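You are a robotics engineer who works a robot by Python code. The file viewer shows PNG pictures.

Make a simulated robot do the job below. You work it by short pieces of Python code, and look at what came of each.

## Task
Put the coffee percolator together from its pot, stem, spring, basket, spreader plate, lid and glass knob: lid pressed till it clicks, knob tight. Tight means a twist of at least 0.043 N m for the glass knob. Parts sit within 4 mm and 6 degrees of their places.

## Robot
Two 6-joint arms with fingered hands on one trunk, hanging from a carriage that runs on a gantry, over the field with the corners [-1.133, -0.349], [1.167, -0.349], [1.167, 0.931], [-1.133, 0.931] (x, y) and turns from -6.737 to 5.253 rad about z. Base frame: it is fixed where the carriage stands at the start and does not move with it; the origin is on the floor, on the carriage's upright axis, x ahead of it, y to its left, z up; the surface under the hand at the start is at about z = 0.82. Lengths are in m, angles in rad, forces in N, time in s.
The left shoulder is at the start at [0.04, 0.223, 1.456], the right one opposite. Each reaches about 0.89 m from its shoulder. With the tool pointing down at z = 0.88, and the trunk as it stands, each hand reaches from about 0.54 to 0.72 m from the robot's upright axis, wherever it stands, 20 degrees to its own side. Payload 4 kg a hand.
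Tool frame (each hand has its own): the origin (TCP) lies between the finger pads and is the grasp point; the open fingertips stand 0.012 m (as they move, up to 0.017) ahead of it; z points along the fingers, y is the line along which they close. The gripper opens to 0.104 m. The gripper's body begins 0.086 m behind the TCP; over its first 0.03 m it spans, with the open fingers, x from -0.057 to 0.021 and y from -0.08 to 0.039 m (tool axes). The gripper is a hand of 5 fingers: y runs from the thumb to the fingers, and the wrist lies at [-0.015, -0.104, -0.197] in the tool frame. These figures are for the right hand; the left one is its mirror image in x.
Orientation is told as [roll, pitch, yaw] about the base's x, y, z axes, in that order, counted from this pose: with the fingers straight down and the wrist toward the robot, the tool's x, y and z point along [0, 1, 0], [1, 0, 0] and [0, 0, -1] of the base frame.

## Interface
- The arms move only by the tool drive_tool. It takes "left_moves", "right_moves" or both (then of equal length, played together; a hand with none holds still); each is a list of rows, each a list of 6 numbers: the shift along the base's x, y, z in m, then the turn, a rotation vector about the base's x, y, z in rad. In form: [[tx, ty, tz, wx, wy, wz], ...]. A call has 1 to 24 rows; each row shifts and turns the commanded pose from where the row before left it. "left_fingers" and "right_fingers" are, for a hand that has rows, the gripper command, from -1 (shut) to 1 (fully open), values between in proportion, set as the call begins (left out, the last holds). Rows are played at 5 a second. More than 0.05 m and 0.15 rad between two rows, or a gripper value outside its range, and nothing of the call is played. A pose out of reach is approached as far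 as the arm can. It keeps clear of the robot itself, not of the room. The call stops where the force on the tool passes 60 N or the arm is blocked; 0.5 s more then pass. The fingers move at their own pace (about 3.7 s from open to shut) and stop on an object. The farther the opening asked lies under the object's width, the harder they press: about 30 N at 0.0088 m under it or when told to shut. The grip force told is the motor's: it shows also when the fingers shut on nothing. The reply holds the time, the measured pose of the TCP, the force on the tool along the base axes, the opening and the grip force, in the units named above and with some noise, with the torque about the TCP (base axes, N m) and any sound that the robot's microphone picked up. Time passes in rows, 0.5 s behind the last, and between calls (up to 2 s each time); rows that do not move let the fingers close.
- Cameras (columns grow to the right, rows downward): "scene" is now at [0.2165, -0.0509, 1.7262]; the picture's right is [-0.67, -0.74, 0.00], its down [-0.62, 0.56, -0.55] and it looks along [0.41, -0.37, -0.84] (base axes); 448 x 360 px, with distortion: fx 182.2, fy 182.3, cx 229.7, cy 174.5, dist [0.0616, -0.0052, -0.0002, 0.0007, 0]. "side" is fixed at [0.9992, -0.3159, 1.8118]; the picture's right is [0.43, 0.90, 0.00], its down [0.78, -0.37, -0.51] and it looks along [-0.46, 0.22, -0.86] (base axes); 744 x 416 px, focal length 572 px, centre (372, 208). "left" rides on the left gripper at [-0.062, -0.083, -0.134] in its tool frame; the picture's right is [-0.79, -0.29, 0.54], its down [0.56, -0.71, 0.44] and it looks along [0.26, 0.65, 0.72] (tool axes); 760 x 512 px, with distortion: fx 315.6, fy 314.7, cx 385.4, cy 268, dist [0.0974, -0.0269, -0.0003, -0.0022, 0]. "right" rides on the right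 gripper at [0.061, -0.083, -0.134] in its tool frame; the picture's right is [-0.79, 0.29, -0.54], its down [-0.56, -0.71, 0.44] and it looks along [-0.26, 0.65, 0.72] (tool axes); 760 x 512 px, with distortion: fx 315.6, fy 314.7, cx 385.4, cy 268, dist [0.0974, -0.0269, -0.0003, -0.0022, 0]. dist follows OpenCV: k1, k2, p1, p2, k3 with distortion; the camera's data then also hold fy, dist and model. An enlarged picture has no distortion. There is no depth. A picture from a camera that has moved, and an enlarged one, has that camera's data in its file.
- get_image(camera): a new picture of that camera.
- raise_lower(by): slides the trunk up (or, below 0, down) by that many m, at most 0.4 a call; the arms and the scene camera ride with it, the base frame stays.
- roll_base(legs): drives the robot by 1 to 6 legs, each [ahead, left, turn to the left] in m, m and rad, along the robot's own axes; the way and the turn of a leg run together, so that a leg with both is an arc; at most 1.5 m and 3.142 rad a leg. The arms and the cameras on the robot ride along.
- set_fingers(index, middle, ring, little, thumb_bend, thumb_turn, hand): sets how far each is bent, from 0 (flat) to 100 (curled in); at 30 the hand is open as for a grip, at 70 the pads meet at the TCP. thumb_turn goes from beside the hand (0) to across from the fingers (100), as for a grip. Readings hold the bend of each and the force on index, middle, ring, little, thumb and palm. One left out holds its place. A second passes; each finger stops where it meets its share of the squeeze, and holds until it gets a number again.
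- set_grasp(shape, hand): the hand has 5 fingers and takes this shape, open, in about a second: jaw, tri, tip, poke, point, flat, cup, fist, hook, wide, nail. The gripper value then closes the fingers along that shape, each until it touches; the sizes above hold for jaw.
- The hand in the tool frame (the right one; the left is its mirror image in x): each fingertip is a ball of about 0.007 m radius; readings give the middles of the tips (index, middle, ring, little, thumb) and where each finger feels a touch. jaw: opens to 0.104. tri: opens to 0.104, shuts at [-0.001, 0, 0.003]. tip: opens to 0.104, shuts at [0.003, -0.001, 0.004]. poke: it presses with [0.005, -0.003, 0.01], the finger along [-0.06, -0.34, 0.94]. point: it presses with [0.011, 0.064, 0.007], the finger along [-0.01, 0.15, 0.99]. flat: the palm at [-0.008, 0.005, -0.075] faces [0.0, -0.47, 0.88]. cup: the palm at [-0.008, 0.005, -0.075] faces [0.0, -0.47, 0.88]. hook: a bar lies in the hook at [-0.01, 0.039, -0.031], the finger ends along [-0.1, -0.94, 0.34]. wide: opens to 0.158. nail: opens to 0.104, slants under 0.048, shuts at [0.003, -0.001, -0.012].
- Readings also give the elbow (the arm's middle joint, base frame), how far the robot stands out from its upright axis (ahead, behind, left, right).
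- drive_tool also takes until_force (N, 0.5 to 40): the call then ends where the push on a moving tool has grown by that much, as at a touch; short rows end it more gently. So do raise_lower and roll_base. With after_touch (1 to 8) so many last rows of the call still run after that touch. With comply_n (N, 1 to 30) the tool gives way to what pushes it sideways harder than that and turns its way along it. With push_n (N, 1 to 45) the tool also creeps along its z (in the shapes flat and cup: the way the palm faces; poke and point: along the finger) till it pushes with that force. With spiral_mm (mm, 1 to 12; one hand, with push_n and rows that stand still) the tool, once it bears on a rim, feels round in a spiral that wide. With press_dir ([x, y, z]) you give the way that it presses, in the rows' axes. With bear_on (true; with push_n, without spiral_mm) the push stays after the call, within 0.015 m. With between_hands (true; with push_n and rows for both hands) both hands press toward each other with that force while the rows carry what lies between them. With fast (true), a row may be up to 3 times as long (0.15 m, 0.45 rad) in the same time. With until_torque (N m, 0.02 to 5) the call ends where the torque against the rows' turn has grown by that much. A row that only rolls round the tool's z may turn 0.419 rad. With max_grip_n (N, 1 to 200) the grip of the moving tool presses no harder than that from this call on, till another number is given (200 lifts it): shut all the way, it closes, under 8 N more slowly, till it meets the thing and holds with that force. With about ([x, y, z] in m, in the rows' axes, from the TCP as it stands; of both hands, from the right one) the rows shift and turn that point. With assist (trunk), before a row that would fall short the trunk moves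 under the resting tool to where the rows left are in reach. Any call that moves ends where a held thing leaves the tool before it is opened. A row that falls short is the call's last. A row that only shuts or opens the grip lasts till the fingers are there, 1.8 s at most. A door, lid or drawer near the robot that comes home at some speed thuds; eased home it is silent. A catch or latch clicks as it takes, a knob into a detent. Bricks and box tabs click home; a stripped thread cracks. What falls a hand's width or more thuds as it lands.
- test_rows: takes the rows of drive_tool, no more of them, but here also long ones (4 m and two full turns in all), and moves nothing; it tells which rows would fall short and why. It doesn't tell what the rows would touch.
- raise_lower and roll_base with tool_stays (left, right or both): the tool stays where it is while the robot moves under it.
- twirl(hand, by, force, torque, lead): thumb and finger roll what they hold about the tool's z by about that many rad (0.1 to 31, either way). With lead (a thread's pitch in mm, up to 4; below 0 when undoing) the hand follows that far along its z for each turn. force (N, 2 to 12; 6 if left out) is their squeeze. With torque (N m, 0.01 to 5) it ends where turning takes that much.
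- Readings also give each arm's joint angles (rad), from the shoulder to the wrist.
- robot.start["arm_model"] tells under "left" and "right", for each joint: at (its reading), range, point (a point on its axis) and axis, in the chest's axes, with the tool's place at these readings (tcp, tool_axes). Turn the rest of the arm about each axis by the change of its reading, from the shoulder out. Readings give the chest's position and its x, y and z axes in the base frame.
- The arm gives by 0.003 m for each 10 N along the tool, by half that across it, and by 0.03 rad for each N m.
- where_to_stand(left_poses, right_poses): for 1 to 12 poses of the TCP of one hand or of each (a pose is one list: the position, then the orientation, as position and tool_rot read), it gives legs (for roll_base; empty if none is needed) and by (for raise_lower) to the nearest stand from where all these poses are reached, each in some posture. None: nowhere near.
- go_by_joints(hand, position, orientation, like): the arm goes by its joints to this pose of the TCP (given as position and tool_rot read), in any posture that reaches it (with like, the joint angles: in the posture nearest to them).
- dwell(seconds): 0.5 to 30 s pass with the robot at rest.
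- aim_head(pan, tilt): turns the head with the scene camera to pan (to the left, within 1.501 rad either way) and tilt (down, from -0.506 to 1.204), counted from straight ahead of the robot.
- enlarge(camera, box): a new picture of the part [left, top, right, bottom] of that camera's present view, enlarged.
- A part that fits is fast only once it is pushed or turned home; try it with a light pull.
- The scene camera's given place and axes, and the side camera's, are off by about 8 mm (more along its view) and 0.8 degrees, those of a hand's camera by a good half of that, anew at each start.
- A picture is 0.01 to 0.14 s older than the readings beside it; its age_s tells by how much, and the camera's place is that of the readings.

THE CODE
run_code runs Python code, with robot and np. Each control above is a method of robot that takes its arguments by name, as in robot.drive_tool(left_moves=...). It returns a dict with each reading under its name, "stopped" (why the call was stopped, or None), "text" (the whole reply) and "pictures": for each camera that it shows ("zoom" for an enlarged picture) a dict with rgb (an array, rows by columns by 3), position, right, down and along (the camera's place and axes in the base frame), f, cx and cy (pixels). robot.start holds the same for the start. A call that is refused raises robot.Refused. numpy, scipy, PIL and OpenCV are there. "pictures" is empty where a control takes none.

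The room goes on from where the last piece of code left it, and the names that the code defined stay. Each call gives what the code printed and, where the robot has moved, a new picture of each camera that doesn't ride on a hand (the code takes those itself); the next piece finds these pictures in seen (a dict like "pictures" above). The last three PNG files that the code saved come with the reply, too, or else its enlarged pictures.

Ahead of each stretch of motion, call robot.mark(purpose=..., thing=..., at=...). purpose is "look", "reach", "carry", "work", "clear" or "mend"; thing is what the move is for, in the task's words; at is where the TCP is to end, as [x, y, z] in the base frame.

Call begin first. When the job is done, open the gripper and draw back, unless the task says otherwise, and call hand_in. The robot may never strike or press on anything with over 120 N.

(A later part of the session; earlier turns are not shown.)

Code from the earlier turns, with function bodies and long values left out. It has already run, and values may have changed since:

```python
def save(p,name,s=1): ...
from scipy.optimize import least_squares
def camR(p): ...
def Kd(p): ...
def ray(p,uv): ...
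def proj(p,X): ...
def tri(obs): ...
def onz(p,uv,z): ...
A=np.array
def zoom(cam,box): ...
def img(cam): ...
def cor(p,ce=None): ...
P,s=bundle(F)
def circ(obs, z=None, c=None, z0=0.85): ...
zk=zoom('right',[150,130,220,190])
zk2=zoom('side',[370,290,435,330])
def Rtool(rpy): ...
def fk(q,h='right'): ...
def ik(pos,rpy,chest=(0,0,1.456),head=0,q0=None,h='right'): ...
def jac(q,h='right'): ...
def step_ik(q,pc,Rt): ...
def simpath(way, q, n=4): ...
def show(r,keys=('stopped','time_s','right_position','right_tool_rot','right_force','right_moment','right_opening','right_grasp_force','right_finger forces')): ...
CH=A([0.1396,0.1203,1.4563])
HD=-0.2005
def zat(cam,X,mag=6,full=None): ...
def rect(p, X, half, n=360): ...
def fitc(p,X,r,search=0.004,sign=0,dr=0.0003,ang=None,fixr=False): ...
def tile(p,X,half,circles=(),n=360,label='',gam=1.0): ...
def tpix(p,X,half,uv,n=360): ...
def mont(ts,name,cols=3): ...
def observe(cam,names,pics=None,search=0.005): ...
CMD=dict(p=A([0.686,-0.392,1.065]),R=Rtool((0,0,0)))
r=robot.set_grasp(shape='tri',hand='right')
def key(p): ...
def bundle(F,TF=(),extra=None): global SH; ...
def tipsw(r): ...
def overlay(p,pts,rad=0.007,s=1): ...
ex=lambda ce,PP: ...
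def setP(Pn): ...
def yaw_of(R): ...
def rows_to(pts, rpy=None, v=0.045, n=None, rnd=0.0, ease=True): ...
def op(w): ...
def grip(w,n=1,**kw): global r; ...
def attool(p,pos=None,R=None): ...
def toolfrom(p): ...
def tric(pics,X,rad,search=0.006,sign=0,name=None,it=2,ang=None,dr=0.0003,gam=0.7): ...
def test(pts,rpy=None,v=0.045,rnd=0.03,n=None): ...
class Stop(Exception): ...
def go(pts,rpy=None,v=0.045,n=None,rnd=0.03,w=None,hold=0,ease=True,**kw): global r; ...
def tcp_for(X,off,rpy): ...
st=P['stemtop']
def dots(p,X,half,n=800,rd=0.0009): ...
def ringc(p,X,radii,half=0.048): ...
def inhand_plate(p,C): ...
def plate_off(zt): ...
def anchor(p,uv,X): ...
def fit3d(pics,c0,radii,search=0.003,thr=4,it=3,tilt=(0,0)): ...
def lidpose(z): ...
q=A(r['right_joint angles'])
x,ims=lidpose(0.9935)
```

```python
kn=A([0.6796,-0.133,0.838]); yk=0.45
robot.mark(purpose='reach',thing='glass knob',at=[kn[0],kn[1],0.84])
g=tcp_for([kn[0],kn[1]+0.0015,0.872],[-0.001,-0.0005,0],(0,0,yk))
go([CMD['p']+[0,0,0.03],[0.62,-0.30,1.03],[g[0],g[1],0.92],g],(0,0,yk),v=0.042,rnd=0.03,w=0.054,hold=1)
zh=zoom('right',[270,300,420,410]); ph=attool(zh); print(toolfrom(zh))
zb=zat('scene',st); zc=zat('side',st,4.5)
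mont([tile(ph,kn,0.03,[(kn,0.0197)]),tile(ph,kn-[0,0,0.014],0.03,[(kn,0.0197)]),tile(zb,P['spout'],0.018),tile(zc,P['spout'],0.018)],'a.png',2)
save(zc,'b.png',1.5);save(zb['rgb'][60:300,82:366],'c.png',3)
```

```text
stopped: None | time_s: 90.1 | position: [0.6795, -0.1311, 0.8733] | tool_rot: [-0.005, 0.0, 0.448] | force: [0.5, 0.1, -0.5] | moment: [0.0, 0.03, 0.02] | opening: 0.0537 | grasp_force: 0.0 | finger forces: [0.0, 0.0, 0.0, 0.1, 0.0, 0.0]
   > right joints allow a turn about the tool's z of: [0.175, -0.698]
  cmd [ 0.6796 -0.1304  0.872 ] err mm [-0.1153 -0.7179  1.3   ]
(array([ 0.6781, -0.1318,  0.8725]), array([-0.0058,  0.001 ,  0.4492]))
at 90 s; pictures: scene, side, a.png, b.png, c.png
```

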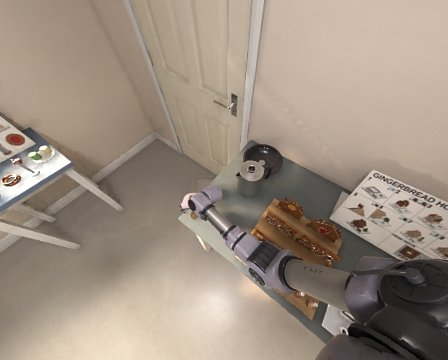

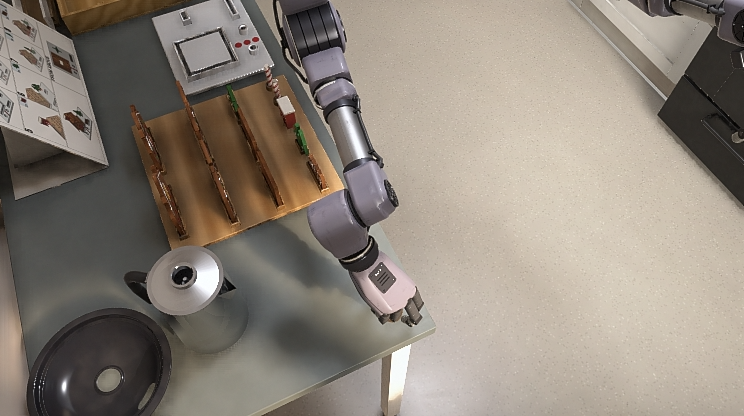

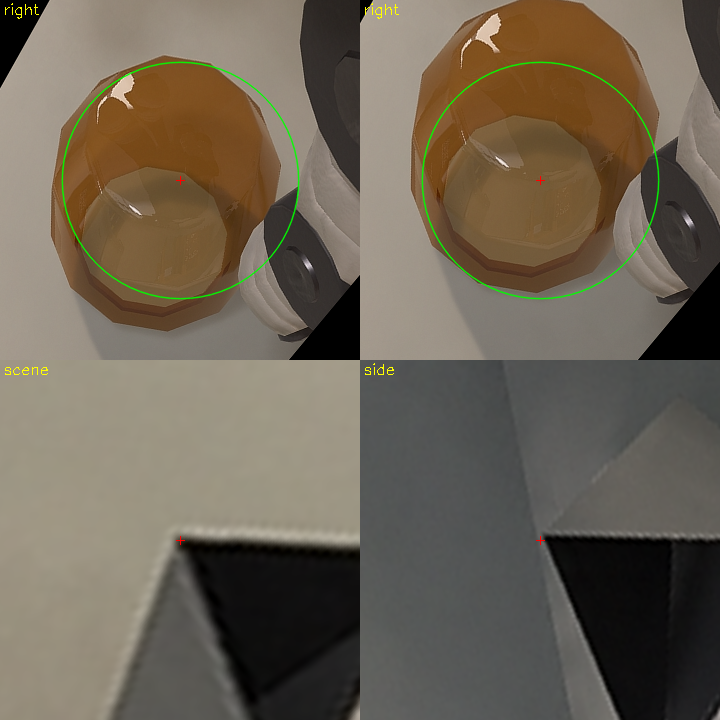

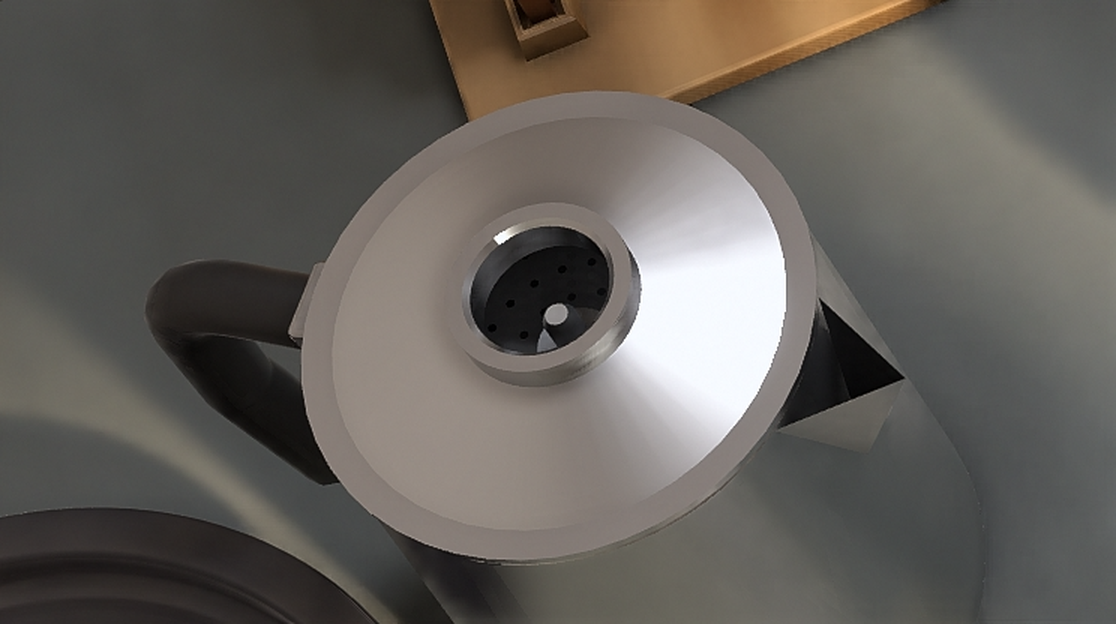

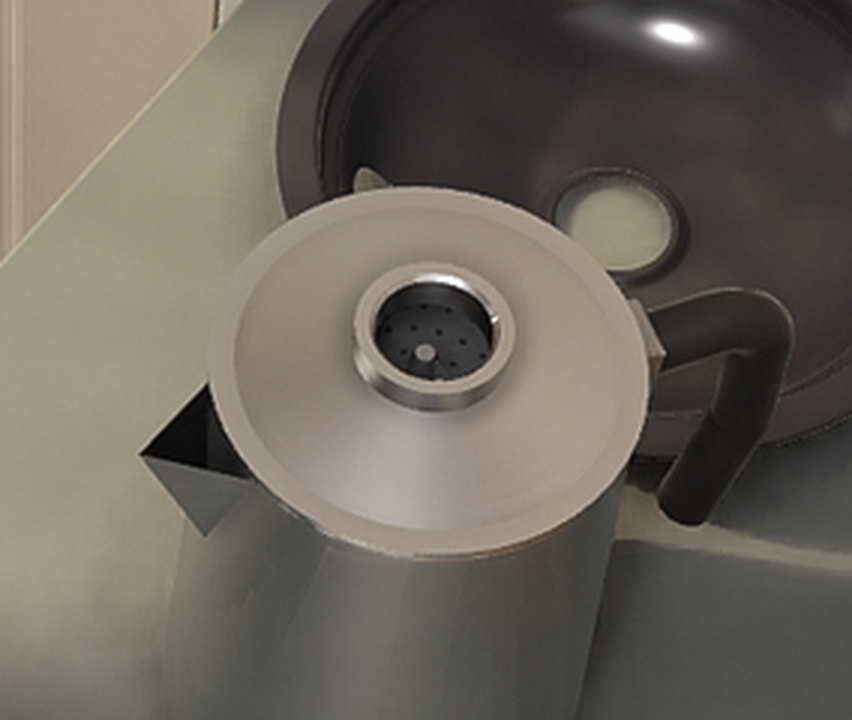

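```python
xl,ims=fit3d([zb,zc],A([0.5478,-0.4305,0.9945]),[0.0519,0.0588],0.002)
xc,ims=fit3d([zb,zc],A([0.5478,-0.4305,1.0122]),[0.0171,0.021],0.0012)
Xs3,_,ts=tric([zb,zc],P['stemtop'],0.0026,0.003,-1,'stemtop')
ZB0,ZC0=zb,zc
g=tcp_for([0.6806,-0.1307,0.8392],[-0.001,-0.0005,0],(0,0,yk))
go([g],v=0.016,w=0.049)
KB=[270,280,450,420]
zpre=zoom('right',KB); Gk=dict(CMD)
grip(0.0,n=3,max_grip_n=7)
zpost=zoom('right',KB)
mont([zpre['rgb'],zpost['rgb']],'a.png',2)
k2=A([0.6806,-0.1307,0.838])
mont([tile(attool(p),k2-[0,0,dz],0.03,[(k2,0.0197)]) for p in (zpre,zpost) for dz in (0,0.014)],'b.png',2)
```

```text
fit3d [ 0.548  -0.4306  0.9946 -0.0034  0.0043] 364 mad 0.00011
fit3d [ 0.5479 -0.4306  1.012  -0.0035 -0.0014] 370 mad 0.00011
stemtop [ 0.5492 -0.4306  0.9988] [0.0001 0.0001] [(0.0026, 1.1), (0.0027, 2.06)]
stopped: None | time_s: 91.3 | position: [0.6805, -0.1303, 0.8404] | tool_rot: [-0.005, 0.0, 0.447] | force: [-0.5, -0.8, -0.4] | moment: [0.01, 0.02, 0.01] | opening: 0.0491 | grasp_force: 0.1 | finger forces: [0.0, 0.1, 0.0, 0.0, 0.0, 0.0]
   > right joints allow a turn about the tool's z of: [0.349, -0.524]
  cmd [ 0.6806 -0.1296  0.8392] err mm [-0.1153 -0.7179  1.2   ]
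stopped: None | time_s: 93.1 | position: [0.6805, -0.1302, 0.8403] | tool_rot: [-0.005, 0.0, 0.447] | force: [-1.4, 0.0, -0.2] | moment: [0.02, 0.0, -0.01] | opening: 0.0325 | grasp_force: 6.8 | finger forces: [2.9, 3.1, 0.0, 0.1, 5.9, 0.1]
   > left_mean force: [-0.13, 0.19, -0.01]
   > right_mean force: [0.02, 0.16, -0.1]
   > right_touch: [[0.0051, 0.0168, 0.0034], [-0.0071, 0.0181, 0.0042], -, -, [0.0002, -0.02, 0.003]]
   > right joints allow a turn about the tool's z of: [0.349, -0.524]
  tips [[0.007, 0.0219, 0.0035], [-0.0101, 0.0224, 0.0038], [0.0003, -0.0254, 0.0033]]
at 93 s; pictures: scene, side, a.png, b.png
```

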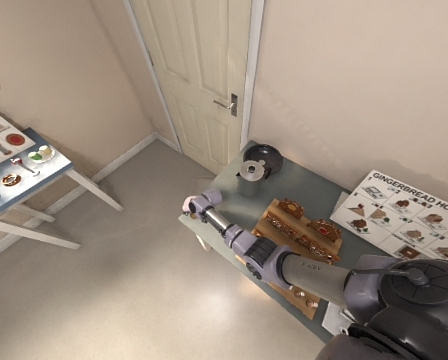

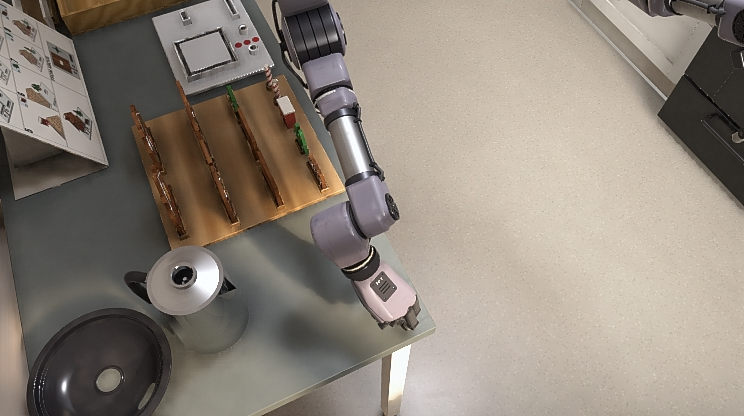

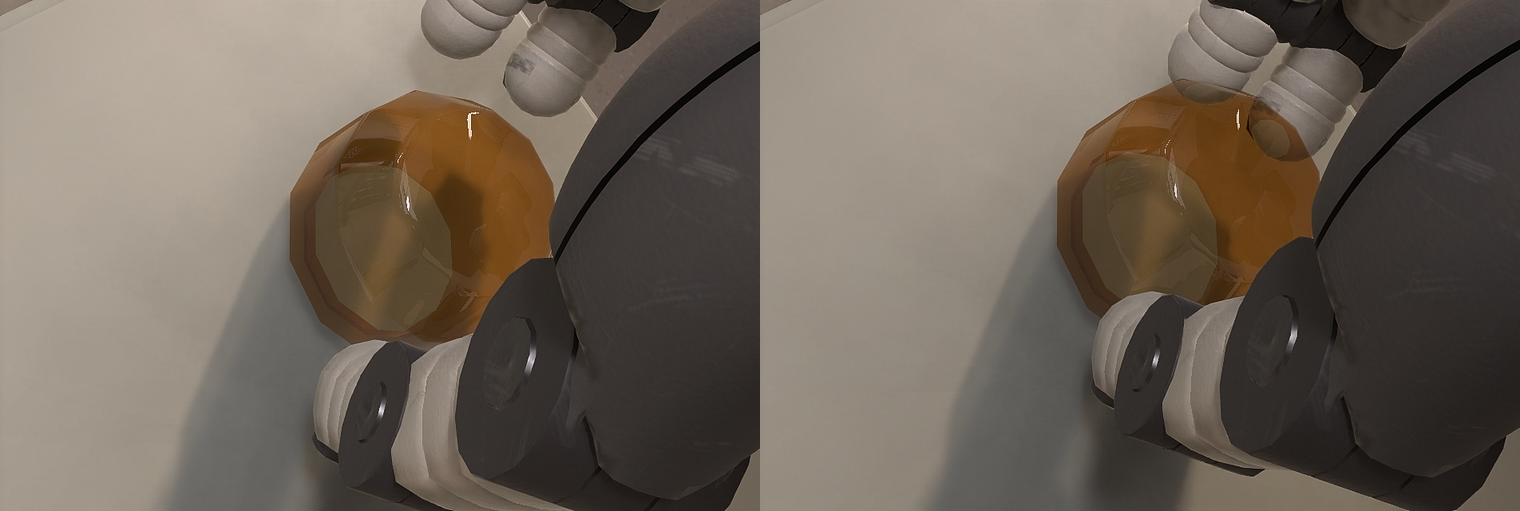

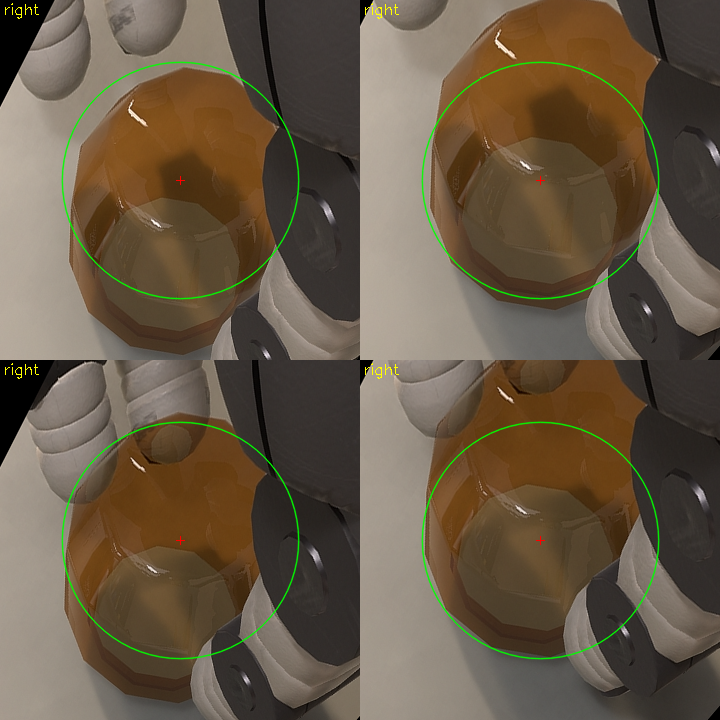

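```python
so=xc[:3].copy(); offk=A([-0.002,-0.0004,0]); y0=1.25
robot.mark(purpose='carry',thing='glass knob',at=[so[0],so[1],1.031])
h=tcp_for([so[0]+0.0008,so[1]+0.0005,1.042],offk,(0,0,y0))
go([CMD['p']+[0,0,0.03]],v=0.018)
if min(r['right_finger forces'][i] for i in (0,1,4))<1: raise Stop('grip')
go([[0.665,-0.165,0.92],[0.60,-0.31,1.055],h+[0.008,0.02,0.01],h],(0,0,y0),v=0.035,rnd=0.05,hold=2); print(r['right_fingertips'],r['right_elbow'])
zh=zoom('right',KB); zw=zoom('right',[190,240,500,510]); print(toolfrom(zh))
mont([zpost['rgb'],zh['rgb']],'a.png',2)
zb=zat('scene',st); zc=zat('side',st,4.5); save(zc,'b.png',1.5);save(zb['rgb'][60:300,82:366],'c.png',3)
```

```text
stopped: None | time_s: 94.1 | position: [0.6814, -0.1303, 0.8699] | tool_rot: [-0.005, 0.001, 0.447] | force: [0.4, -0.1, -0.4] | moment: [0.0, 0.01, 0.0] | opening: 0.0324 | grasp_force: 6.5 | finger forces: [3.0, 3.5, 0.0, 0.0, 6.3, 0.1]
   > right_touch: [[0.0047, 0.0168, 0.0039], [-0.0068, 0.0177, 0.0032], -, -, [-0.0009, -0.0191, 0.0023]]
   > right joints allow a turn about the tool's z of: [0.349, -0.698]
  cmd [ 0.6806 -0.1296  0.8692] err mm [ 0.7847 -0.7179  0.7   ]
stopped: None | time_s: 97.3 | position: [0.5463, -0.4281, 1.0431] | tool_rot: [-0.001, -0.003, 1.249] | force: [-0.2, 0.4, 0.0] | moment: [-0.01, 0.01, 0.0] | opening: 0.0323 | grasp_force: 7.2 | finger forces: [3.1, 3.5, 0.1, 0.0, 6.7, 0.0]
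   > left_mean force: [0.09, 0.1, -0.19]
   > right_mean force: [-0.04, -0.53, -0.35]
   > right_touch: [[0.0053, 0.0166, 0.0039], [-0.0079, 0.0186, 0.0038], -, -, [0.0004, -0.0199, 0.0033]]
   > right joints allow a turn about the tool's z of: [3.665, -0.349]
  cmd [ 0.5469 -0.4291  1.042 ] err mm [-0.6312  0.9753  1.1   ]
[[0.007, 0.0219, 0.0035], [-0.0101, 0.0224, 0.0038], [-0.0262, -0.0045, -0.066], [-0.0434, -0.0064, -0.0701], [-0.0002, -0.025, 0.0032]] [0.2721, -0.3375, 1.2399]
(array([ 0.5442, -0.4288,  1.0425]), array([-0.0009, -0.004 ,  1.2508]))
at 97 s; pictures: scene, side, a.png, b.png, c.png
```

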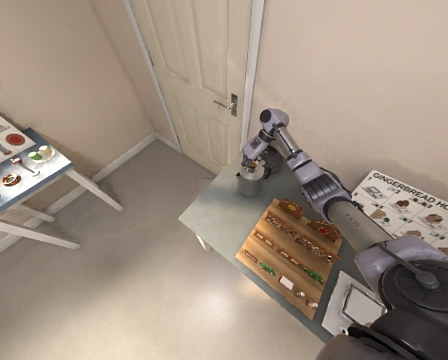

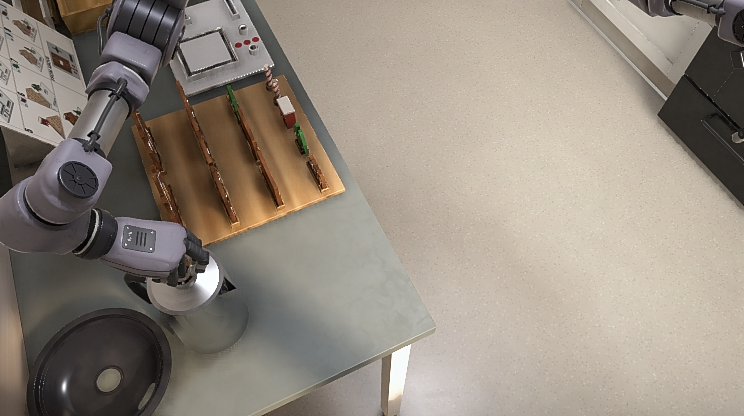

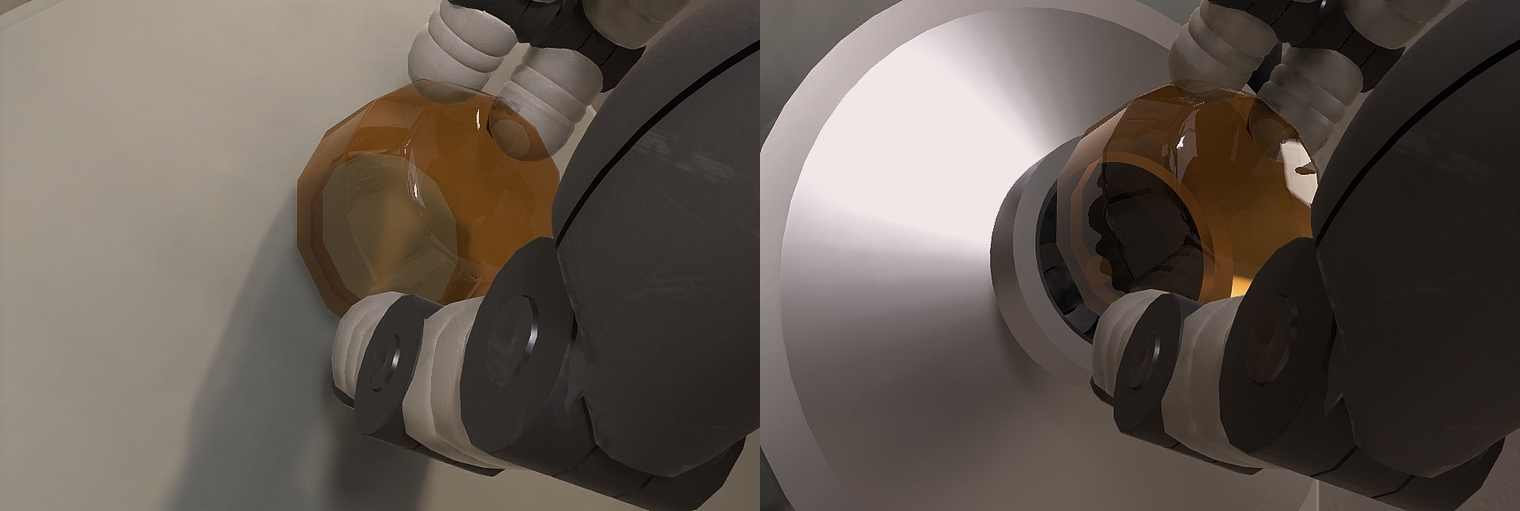

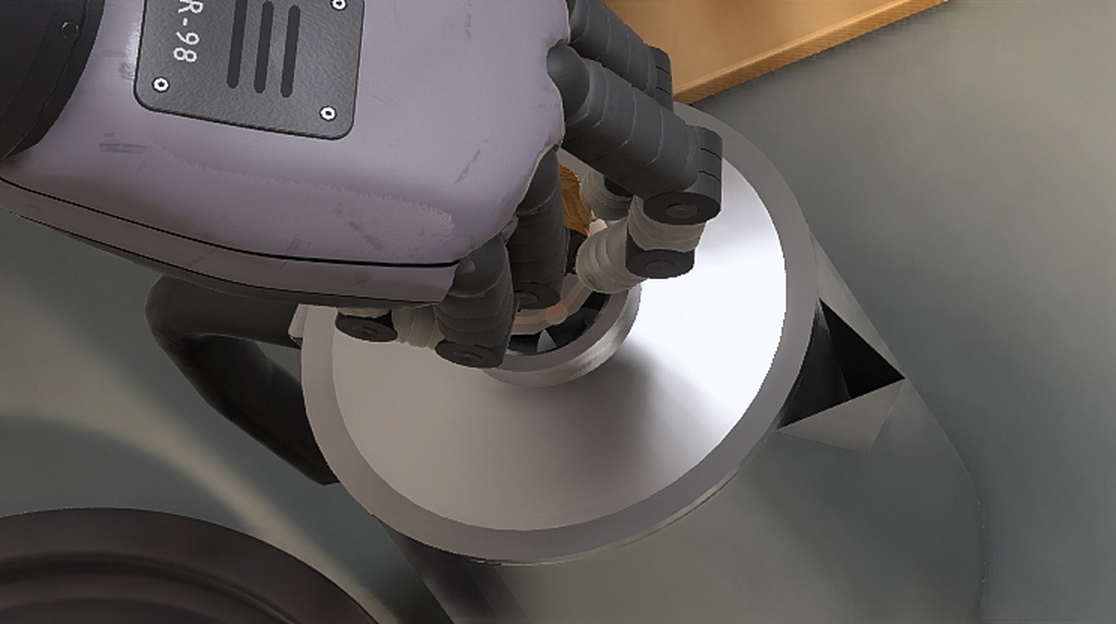

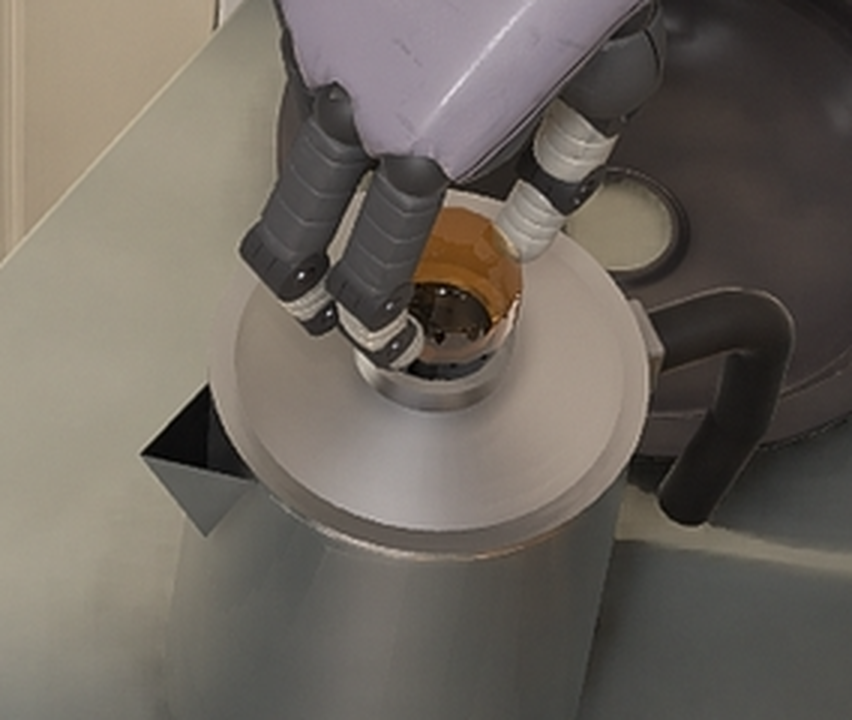

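```python
ph=attool(zh); pw=attool(zw)
x1,_=fit3d([pw],A([0.548,-0.4306,0.9946]),[0.0519,0.0588],0.003)
c=fitc(pw,A([0.548,-0.4306,0.9946]),0.0519,0.003,0); print('cone',c)
c=fitc(ph,so,0.021,0.003,0); print('collar',c)
def knobfit(p,lo,up,z0):
    q=cor(p)
    def res(x):
        return [np.linalg.norm(onz(q,uv,x[2])[:2]-x[:2])-0.0196 for uv in lo]+[np.linalg.norm(onz(q,uv,x[2]+0.014)[:2]-x[:2])-0.0196 for uv in up]+[(x[2]-z0)*0.3]
    s=least_squares(res,[CMD['p'][0],CMD['p'][1],z0]); print('knob',s.x,s.fun*1000); return s.x
kx=knobfit(ph,[(297,247),(297,180),(326,308)],[(423,80),(477,91),(532,125),(560,185)],CMD['p'][2]-0.0163)
print('tool',CMD['R'].T@(kx-CMD['p']))
kz=A([so[0],so[1],1.0268])
mont([tile(ph,so,0.03,[c[:2]]),tile(ph,kx,0.03,[(kx,0.0196)]),tile(ph,kx+[0,0,.014],0.03,[(kx,0.0196)]),tile(zb,kz,0.03,[(kz,0.0196)]),tile(zb,kz+[0,0,.014],0.03,[(kz,0.0196)]),tile(zc,kz,0.03,[(kz,0.0196)])],'a.png',3)
```

```text
fit3d [ 0.5496 -0.4295  0.9934  0.0069  0.0025] 179 mad 6e-05
cone (array([ 0.5491, -0.4299,  0.9946]), np.float64(0.05147260279878914), np.float64(0.6368784171625868))
collar (array([ 0.5462, -0.4329,  1.012 ]), np.float64(0.021068489637841147), np.float64(0.8573082019278166))
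knob [ 0.5476 -0.4308  1.0283] [ 0.2994  0.5754  0.0344 -0.2596 -0.5824  0.9918  0.2379  0.7782]
tool [-0.0012 -0.0015  0.0137]
at 97 s; pictures: a.png
```

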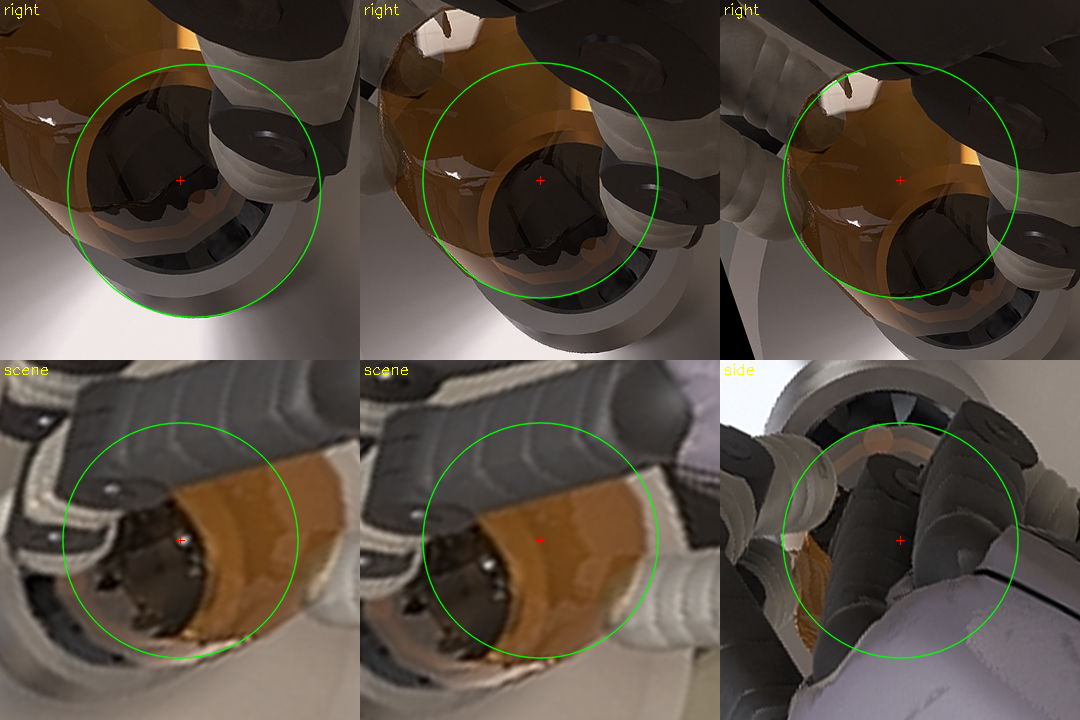

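```python
go([CMD['p']+[0.0007,0.0003,-0.004]],v=0.01)
go([CMD['p']+[0,0,-0.014]],v=0.0015,ease=False,until_force=2.5)
zh=zoom('right',KB); zw=zoom('right',[190,240,500,510]); print(toolfrom(zh))
x1,_=fit3d([attool(zw)],A([0.549,-0.430,0.994]),[0.0519,0.0588],0.003); print(CMD['R'].T@(x1[:3]-CMD['p']))
save(zh,'a.png',1.5)
zb=zat('scene',st); zc=zat('side',st,6); save(zc,'b.png',1.5);save(zb['rgb'][100:260,122:326],'c.png',4)
```

```text
stopped: None | time_s: 97.9 | position: [0.5467, -0.4282, 1.0404] | tool_rot: [-0.001, -0.001, 1.249] | force: [0.9, -0.3, -0.2] | moment: [0.0, -0.01, 0.05] | opening: 0.0323 | grasp_force: 6.9 | finger forces: [2.9, 3.9, 0.0, 0.0, 6.8, 0.1]
   > right_touch: [[0.0049, 0.0173, 0.0048], [-0.0068, 0.0183, 0.0038], -, -, [-0.0005, -0.0195, 0.003]]
   > right joints allow a turn about the tool's z of: [3.665, -0.349]
  cmd [ 0.5476 -0.4288  1.038 ] err mm [-0.9312  0.5753  2.4   ]
stopped: stopped in row 6 (right hand): the force on the tool changed by as much as was asked; the commanded pose now lies on the row's line, as far along as the tool got | time_s: 99.6 | position: [0.5476, -0.4277, 1.0345] | tool_rot: [-0.001, -0.001, 1.247] | force: [-1.0, -0.2, 1.8] | moment: [0.01, -0.04, 0.01] | opening: 0.0326 | grasp_force: 7.6 | finger forces: [3.1, 4.1, 0.0, 0.0, 7.0, 0.1]
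   > right_touch: [[0.0051, 0.0159, 0.0046], [-0.0074, 0.0176, 0.004], -, -, [-0.0011, -0.0202, 0.0033]]
   > right joints allow a turn about the tool's z of: [3.665, -0.349]
   > stopped in row 6 (right hand): the force on the tool changed by as much as was asked; the commanded pose now lies on the row's line, as far along as the tool got
  cmd [ 0.5476 -0.4288  1.0345] err mm [-0.0312  1.0753  0.    ]
(array([ 0.5459, -0.4297,  1.0342]), array([-0.0027, -0.0017,  1.2485]))
fit3d [ 0.5497 -0.4285  0.9949  0.0061 -0.0009] 185 mad 6e-05
[-0.0019  0.0009  0.0396]
at 100 s; pictures: scene, side, a.png, b.png, c.png
```

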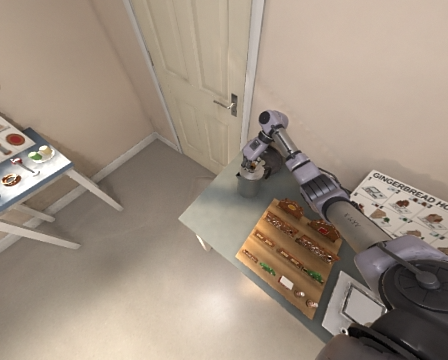

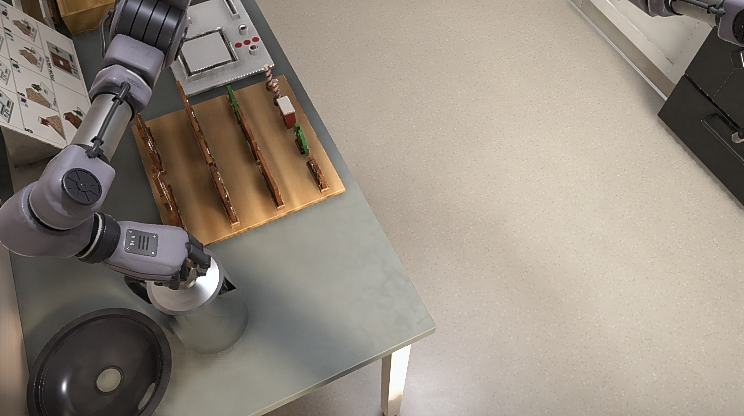

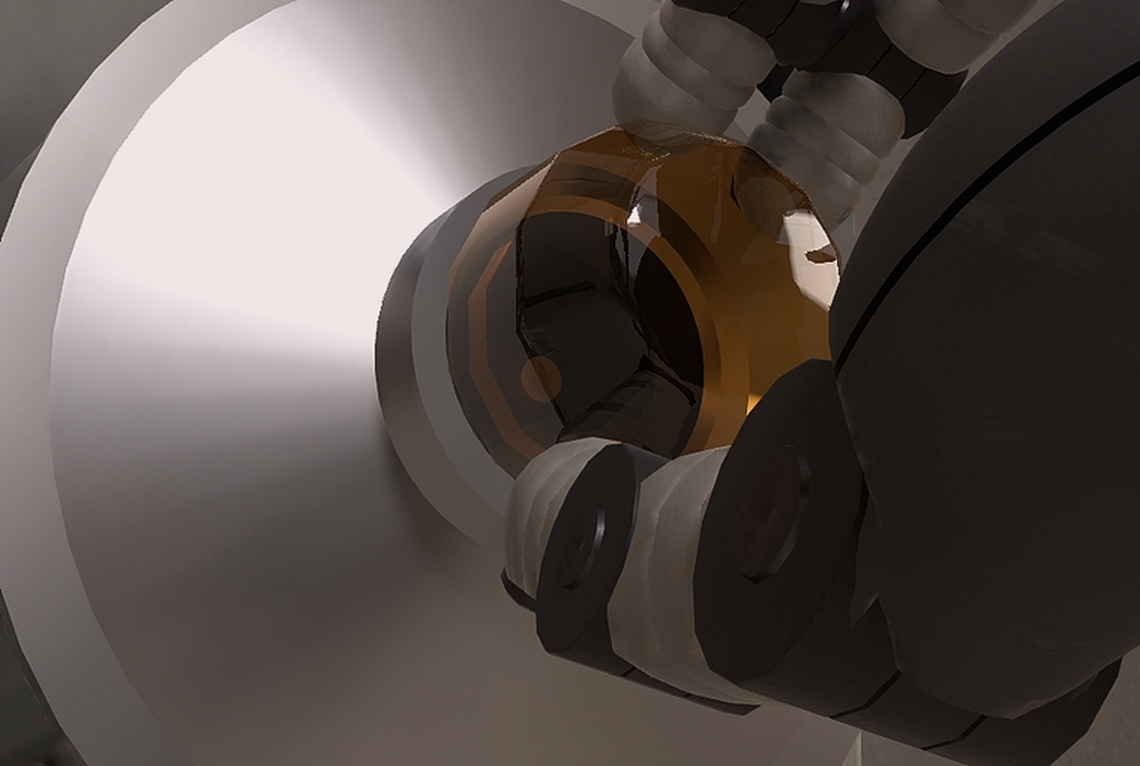

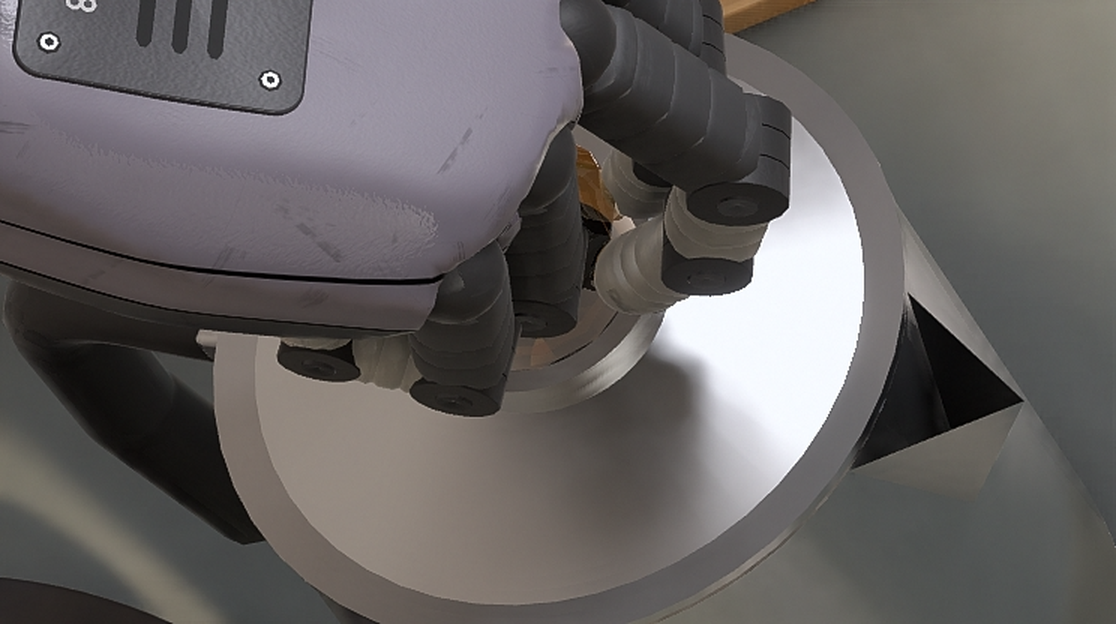

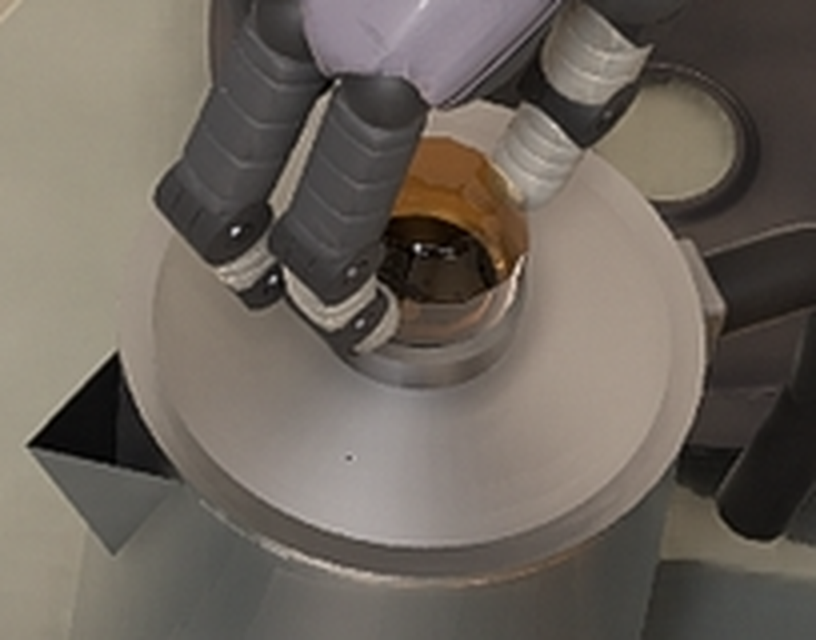

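```python
robot.mark(purpose='work',thing='glass knob',at=[so[0],so[1],1.029])
YAW=y0
def turn(ang,step=0.15,off=(-0.002,0.0,0),**kw):
    global r,YAW
    n=int(np.ceil(abs(ang)/step-1e-6)); ab=Rtool((0,0,YAW))@A(off)
    rows=[[0,0,0,0,0,ang/n]]*n
    t=robot.test_rows(right_moves=rows)['text'].splitlines()[0]
    if 'every row' not in t: raise Stop(t)
    r=robot.drive_tool(right_moves=rows,about=[float(v) for v in ab],**kw); show(r)
    YAW=YAW+ang if r['stopped'] is None else r['right_tool_rot'][2]
    CMD['R']=Rtool((0,0,YAW)); CMD['p']=CMD['p']+ab-CMD['R']@A(off); CMD['p'][2]=r['right_position'][2]; print('cmd',CMD['p'],YAW)
def look():
    global zh,zw,zb,zc
    zh=zoom('right',KB); zw=zoom('right',[190,240,500,510])
    x1,_=fit3d([attool(zw)],A([0.5485,-0.430,0.994]),[0.0519,0.0588],0.004); print('lid in tool',CMD['R'].T@(x1[:3]-CMD['p']))
    save(zh,'a.png',1.5)
    zb=zat('scene',st); zc=zat('side',st,6); save(zc,'b.png',1.5);save(zb['rgb'][100:260,122:326],'c.png',4)
turn(-1.25,0.14,push_n=3,until_torque=0.07)
look()
```

```text
stopped: None | time_s: 101.9 | position: [0.5486, -0.4295, 1.0325] | tool_rot: [0.004, 0.0, -0.004] | force: [-2.3, -1.9, 1.8] | moment: [-0.02, 0.03, 0.0] | opening: 0.0326 | grasp_force: 7.2 | finger forces: [2.4, 4.0, 0.0, 0.1, 7.6, 0.0]
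   > right_touch: [[0.0056, 0.0165, 0.0039], [-0.0069, 0.017, 0.0047], -, -, [-0.0017, -0.0197, 0.003]]
   > right joints allow a turn about the tool's z of: [2.443, -1.92]
cmd [ 0.5495 -0.4274  1.0325] 0.0
fit3d [ 0.5497 -0.4303  0.994   0.0001  0.0007] 169 mad 6e-05
lid in tool [-0.0029  0.0002  0.0385]
at 102 s; pictures: scene, side, a.png, b.png, c.png
```

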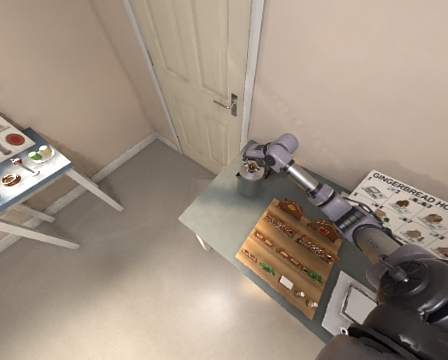

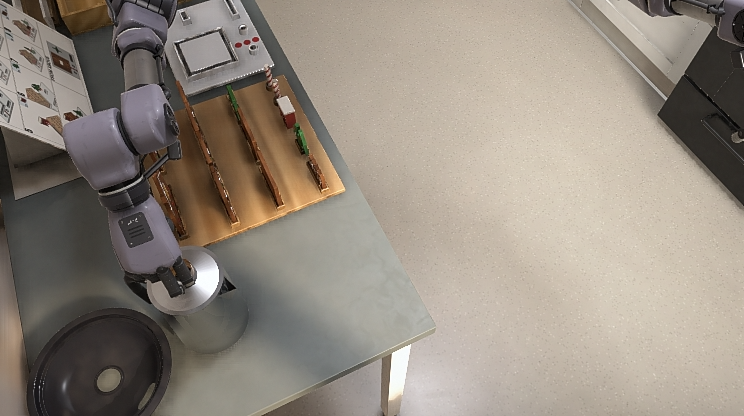

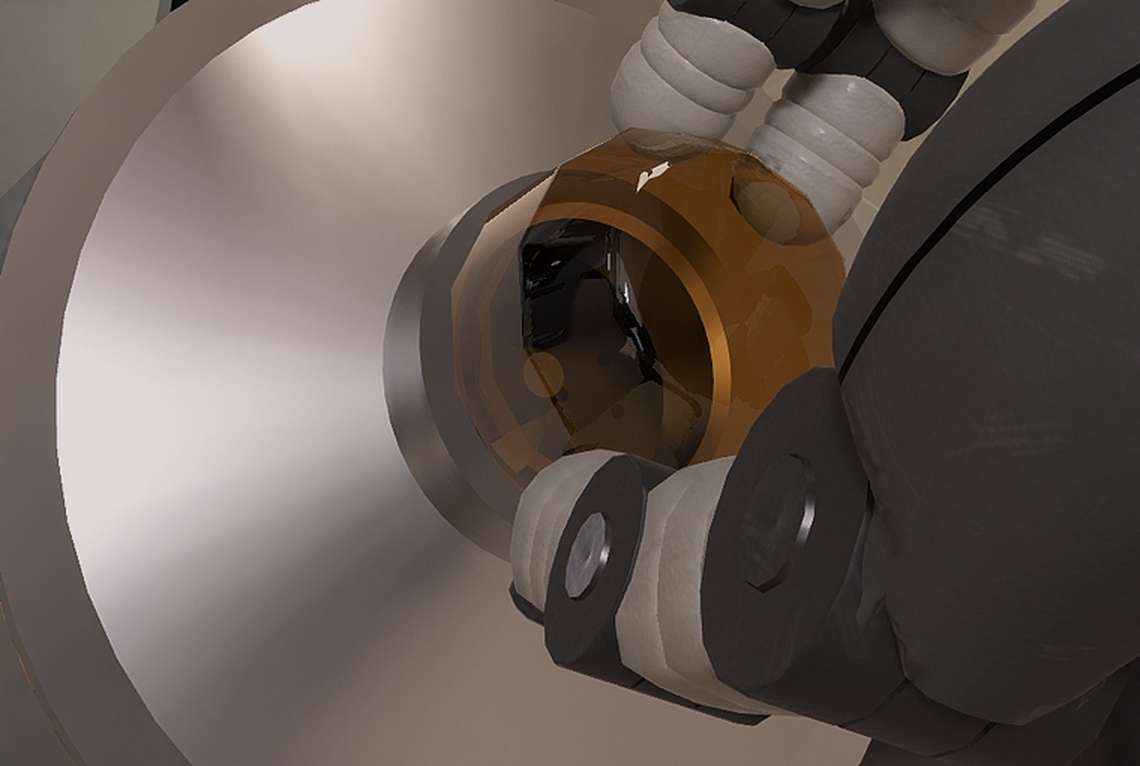

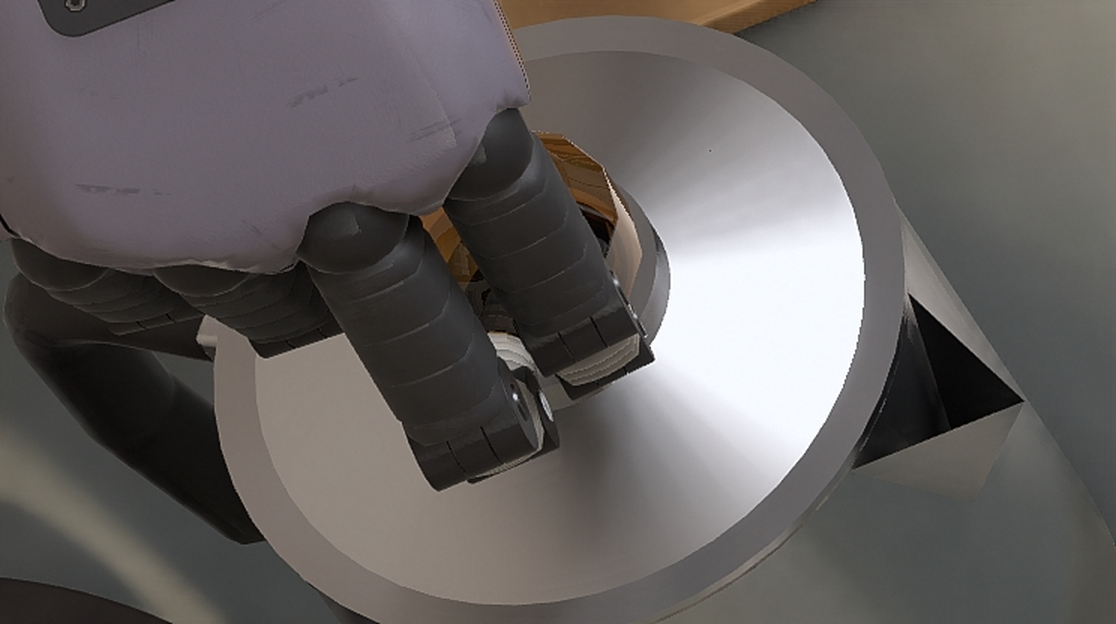

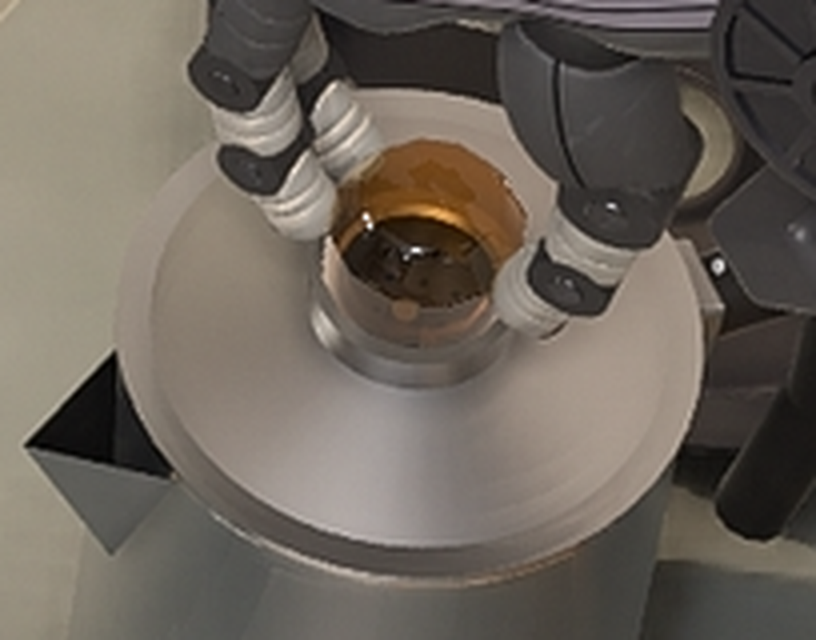

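```python
def turn(ang,step=0.15,off=(-0.0023,0.0,0),shift=(0,0,0),**kw):
    global r,YAW
    n=int(np.ceil(abs(ang)/step-1e-6)); ab=Rtool((0,0,YAW))@A(off)
    rows=[[0,0,0,0,0,ang/n] for _ in range(n)]; rows[0][:3]=[float(v) for v in shift]
    t=robot.test_rows(right_moves=rows)['text'].splitlines()[0]
    if 'every row' not in t: raise Stop(t)
    r=robot.drive_tool(right_moves=rows,about=[float(v) for v in ab],**kw); show(r)
    YAW=YAW+ang if r['stopped'] is None else r['right_tool_rot'][2]
    CMD['R']=Rtool((0,0,YAW)); CMD['p']=CMD['p']+A(shift)+ab-CMD['R']@A(off); CMD['p'][2]=r['right_position'][2]; print('cmd',CMD['p'],YAW)
turn(-2.25,0.14,shift=(-0.001,-0.0012,0),push_n=3,until_torque=0.07)
look()
```

```text
stopped: None | time_s: 105.9 | position: [0.5494, -0.4316, 1.0326] | tool_rot: [0.003, 0.004, -2.253] | force: [-1.5, 2.4, 0.7] | moment: [0.02, 0.0, 0.01] | opening: 0.0299 | grasp_force: 7.3 | finger forces: [2.7, 4.2, 0.0, 0.0, 6.9, 0.0]
   > right_touch: [[0.0054, 0.0167, 0.004], [-0.0067, 0.0171, 0.0046], -, -, [-0.0002, -0.0203, 0.0019]]
   > right joints allow a turn about the tool's z of: [0.349, -4.014]
cmd [ 0.5503 -0.4324  1.0326] -2.25
fit3d [ 0.5477 -0.4308  0.9952  0.0083 -0.0038] 152 mad 7e-05
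lid in tool [-0.003   0.0004  0.0374]
at 106 s; pictures: scene, side, a.png, b.png, c.png
```

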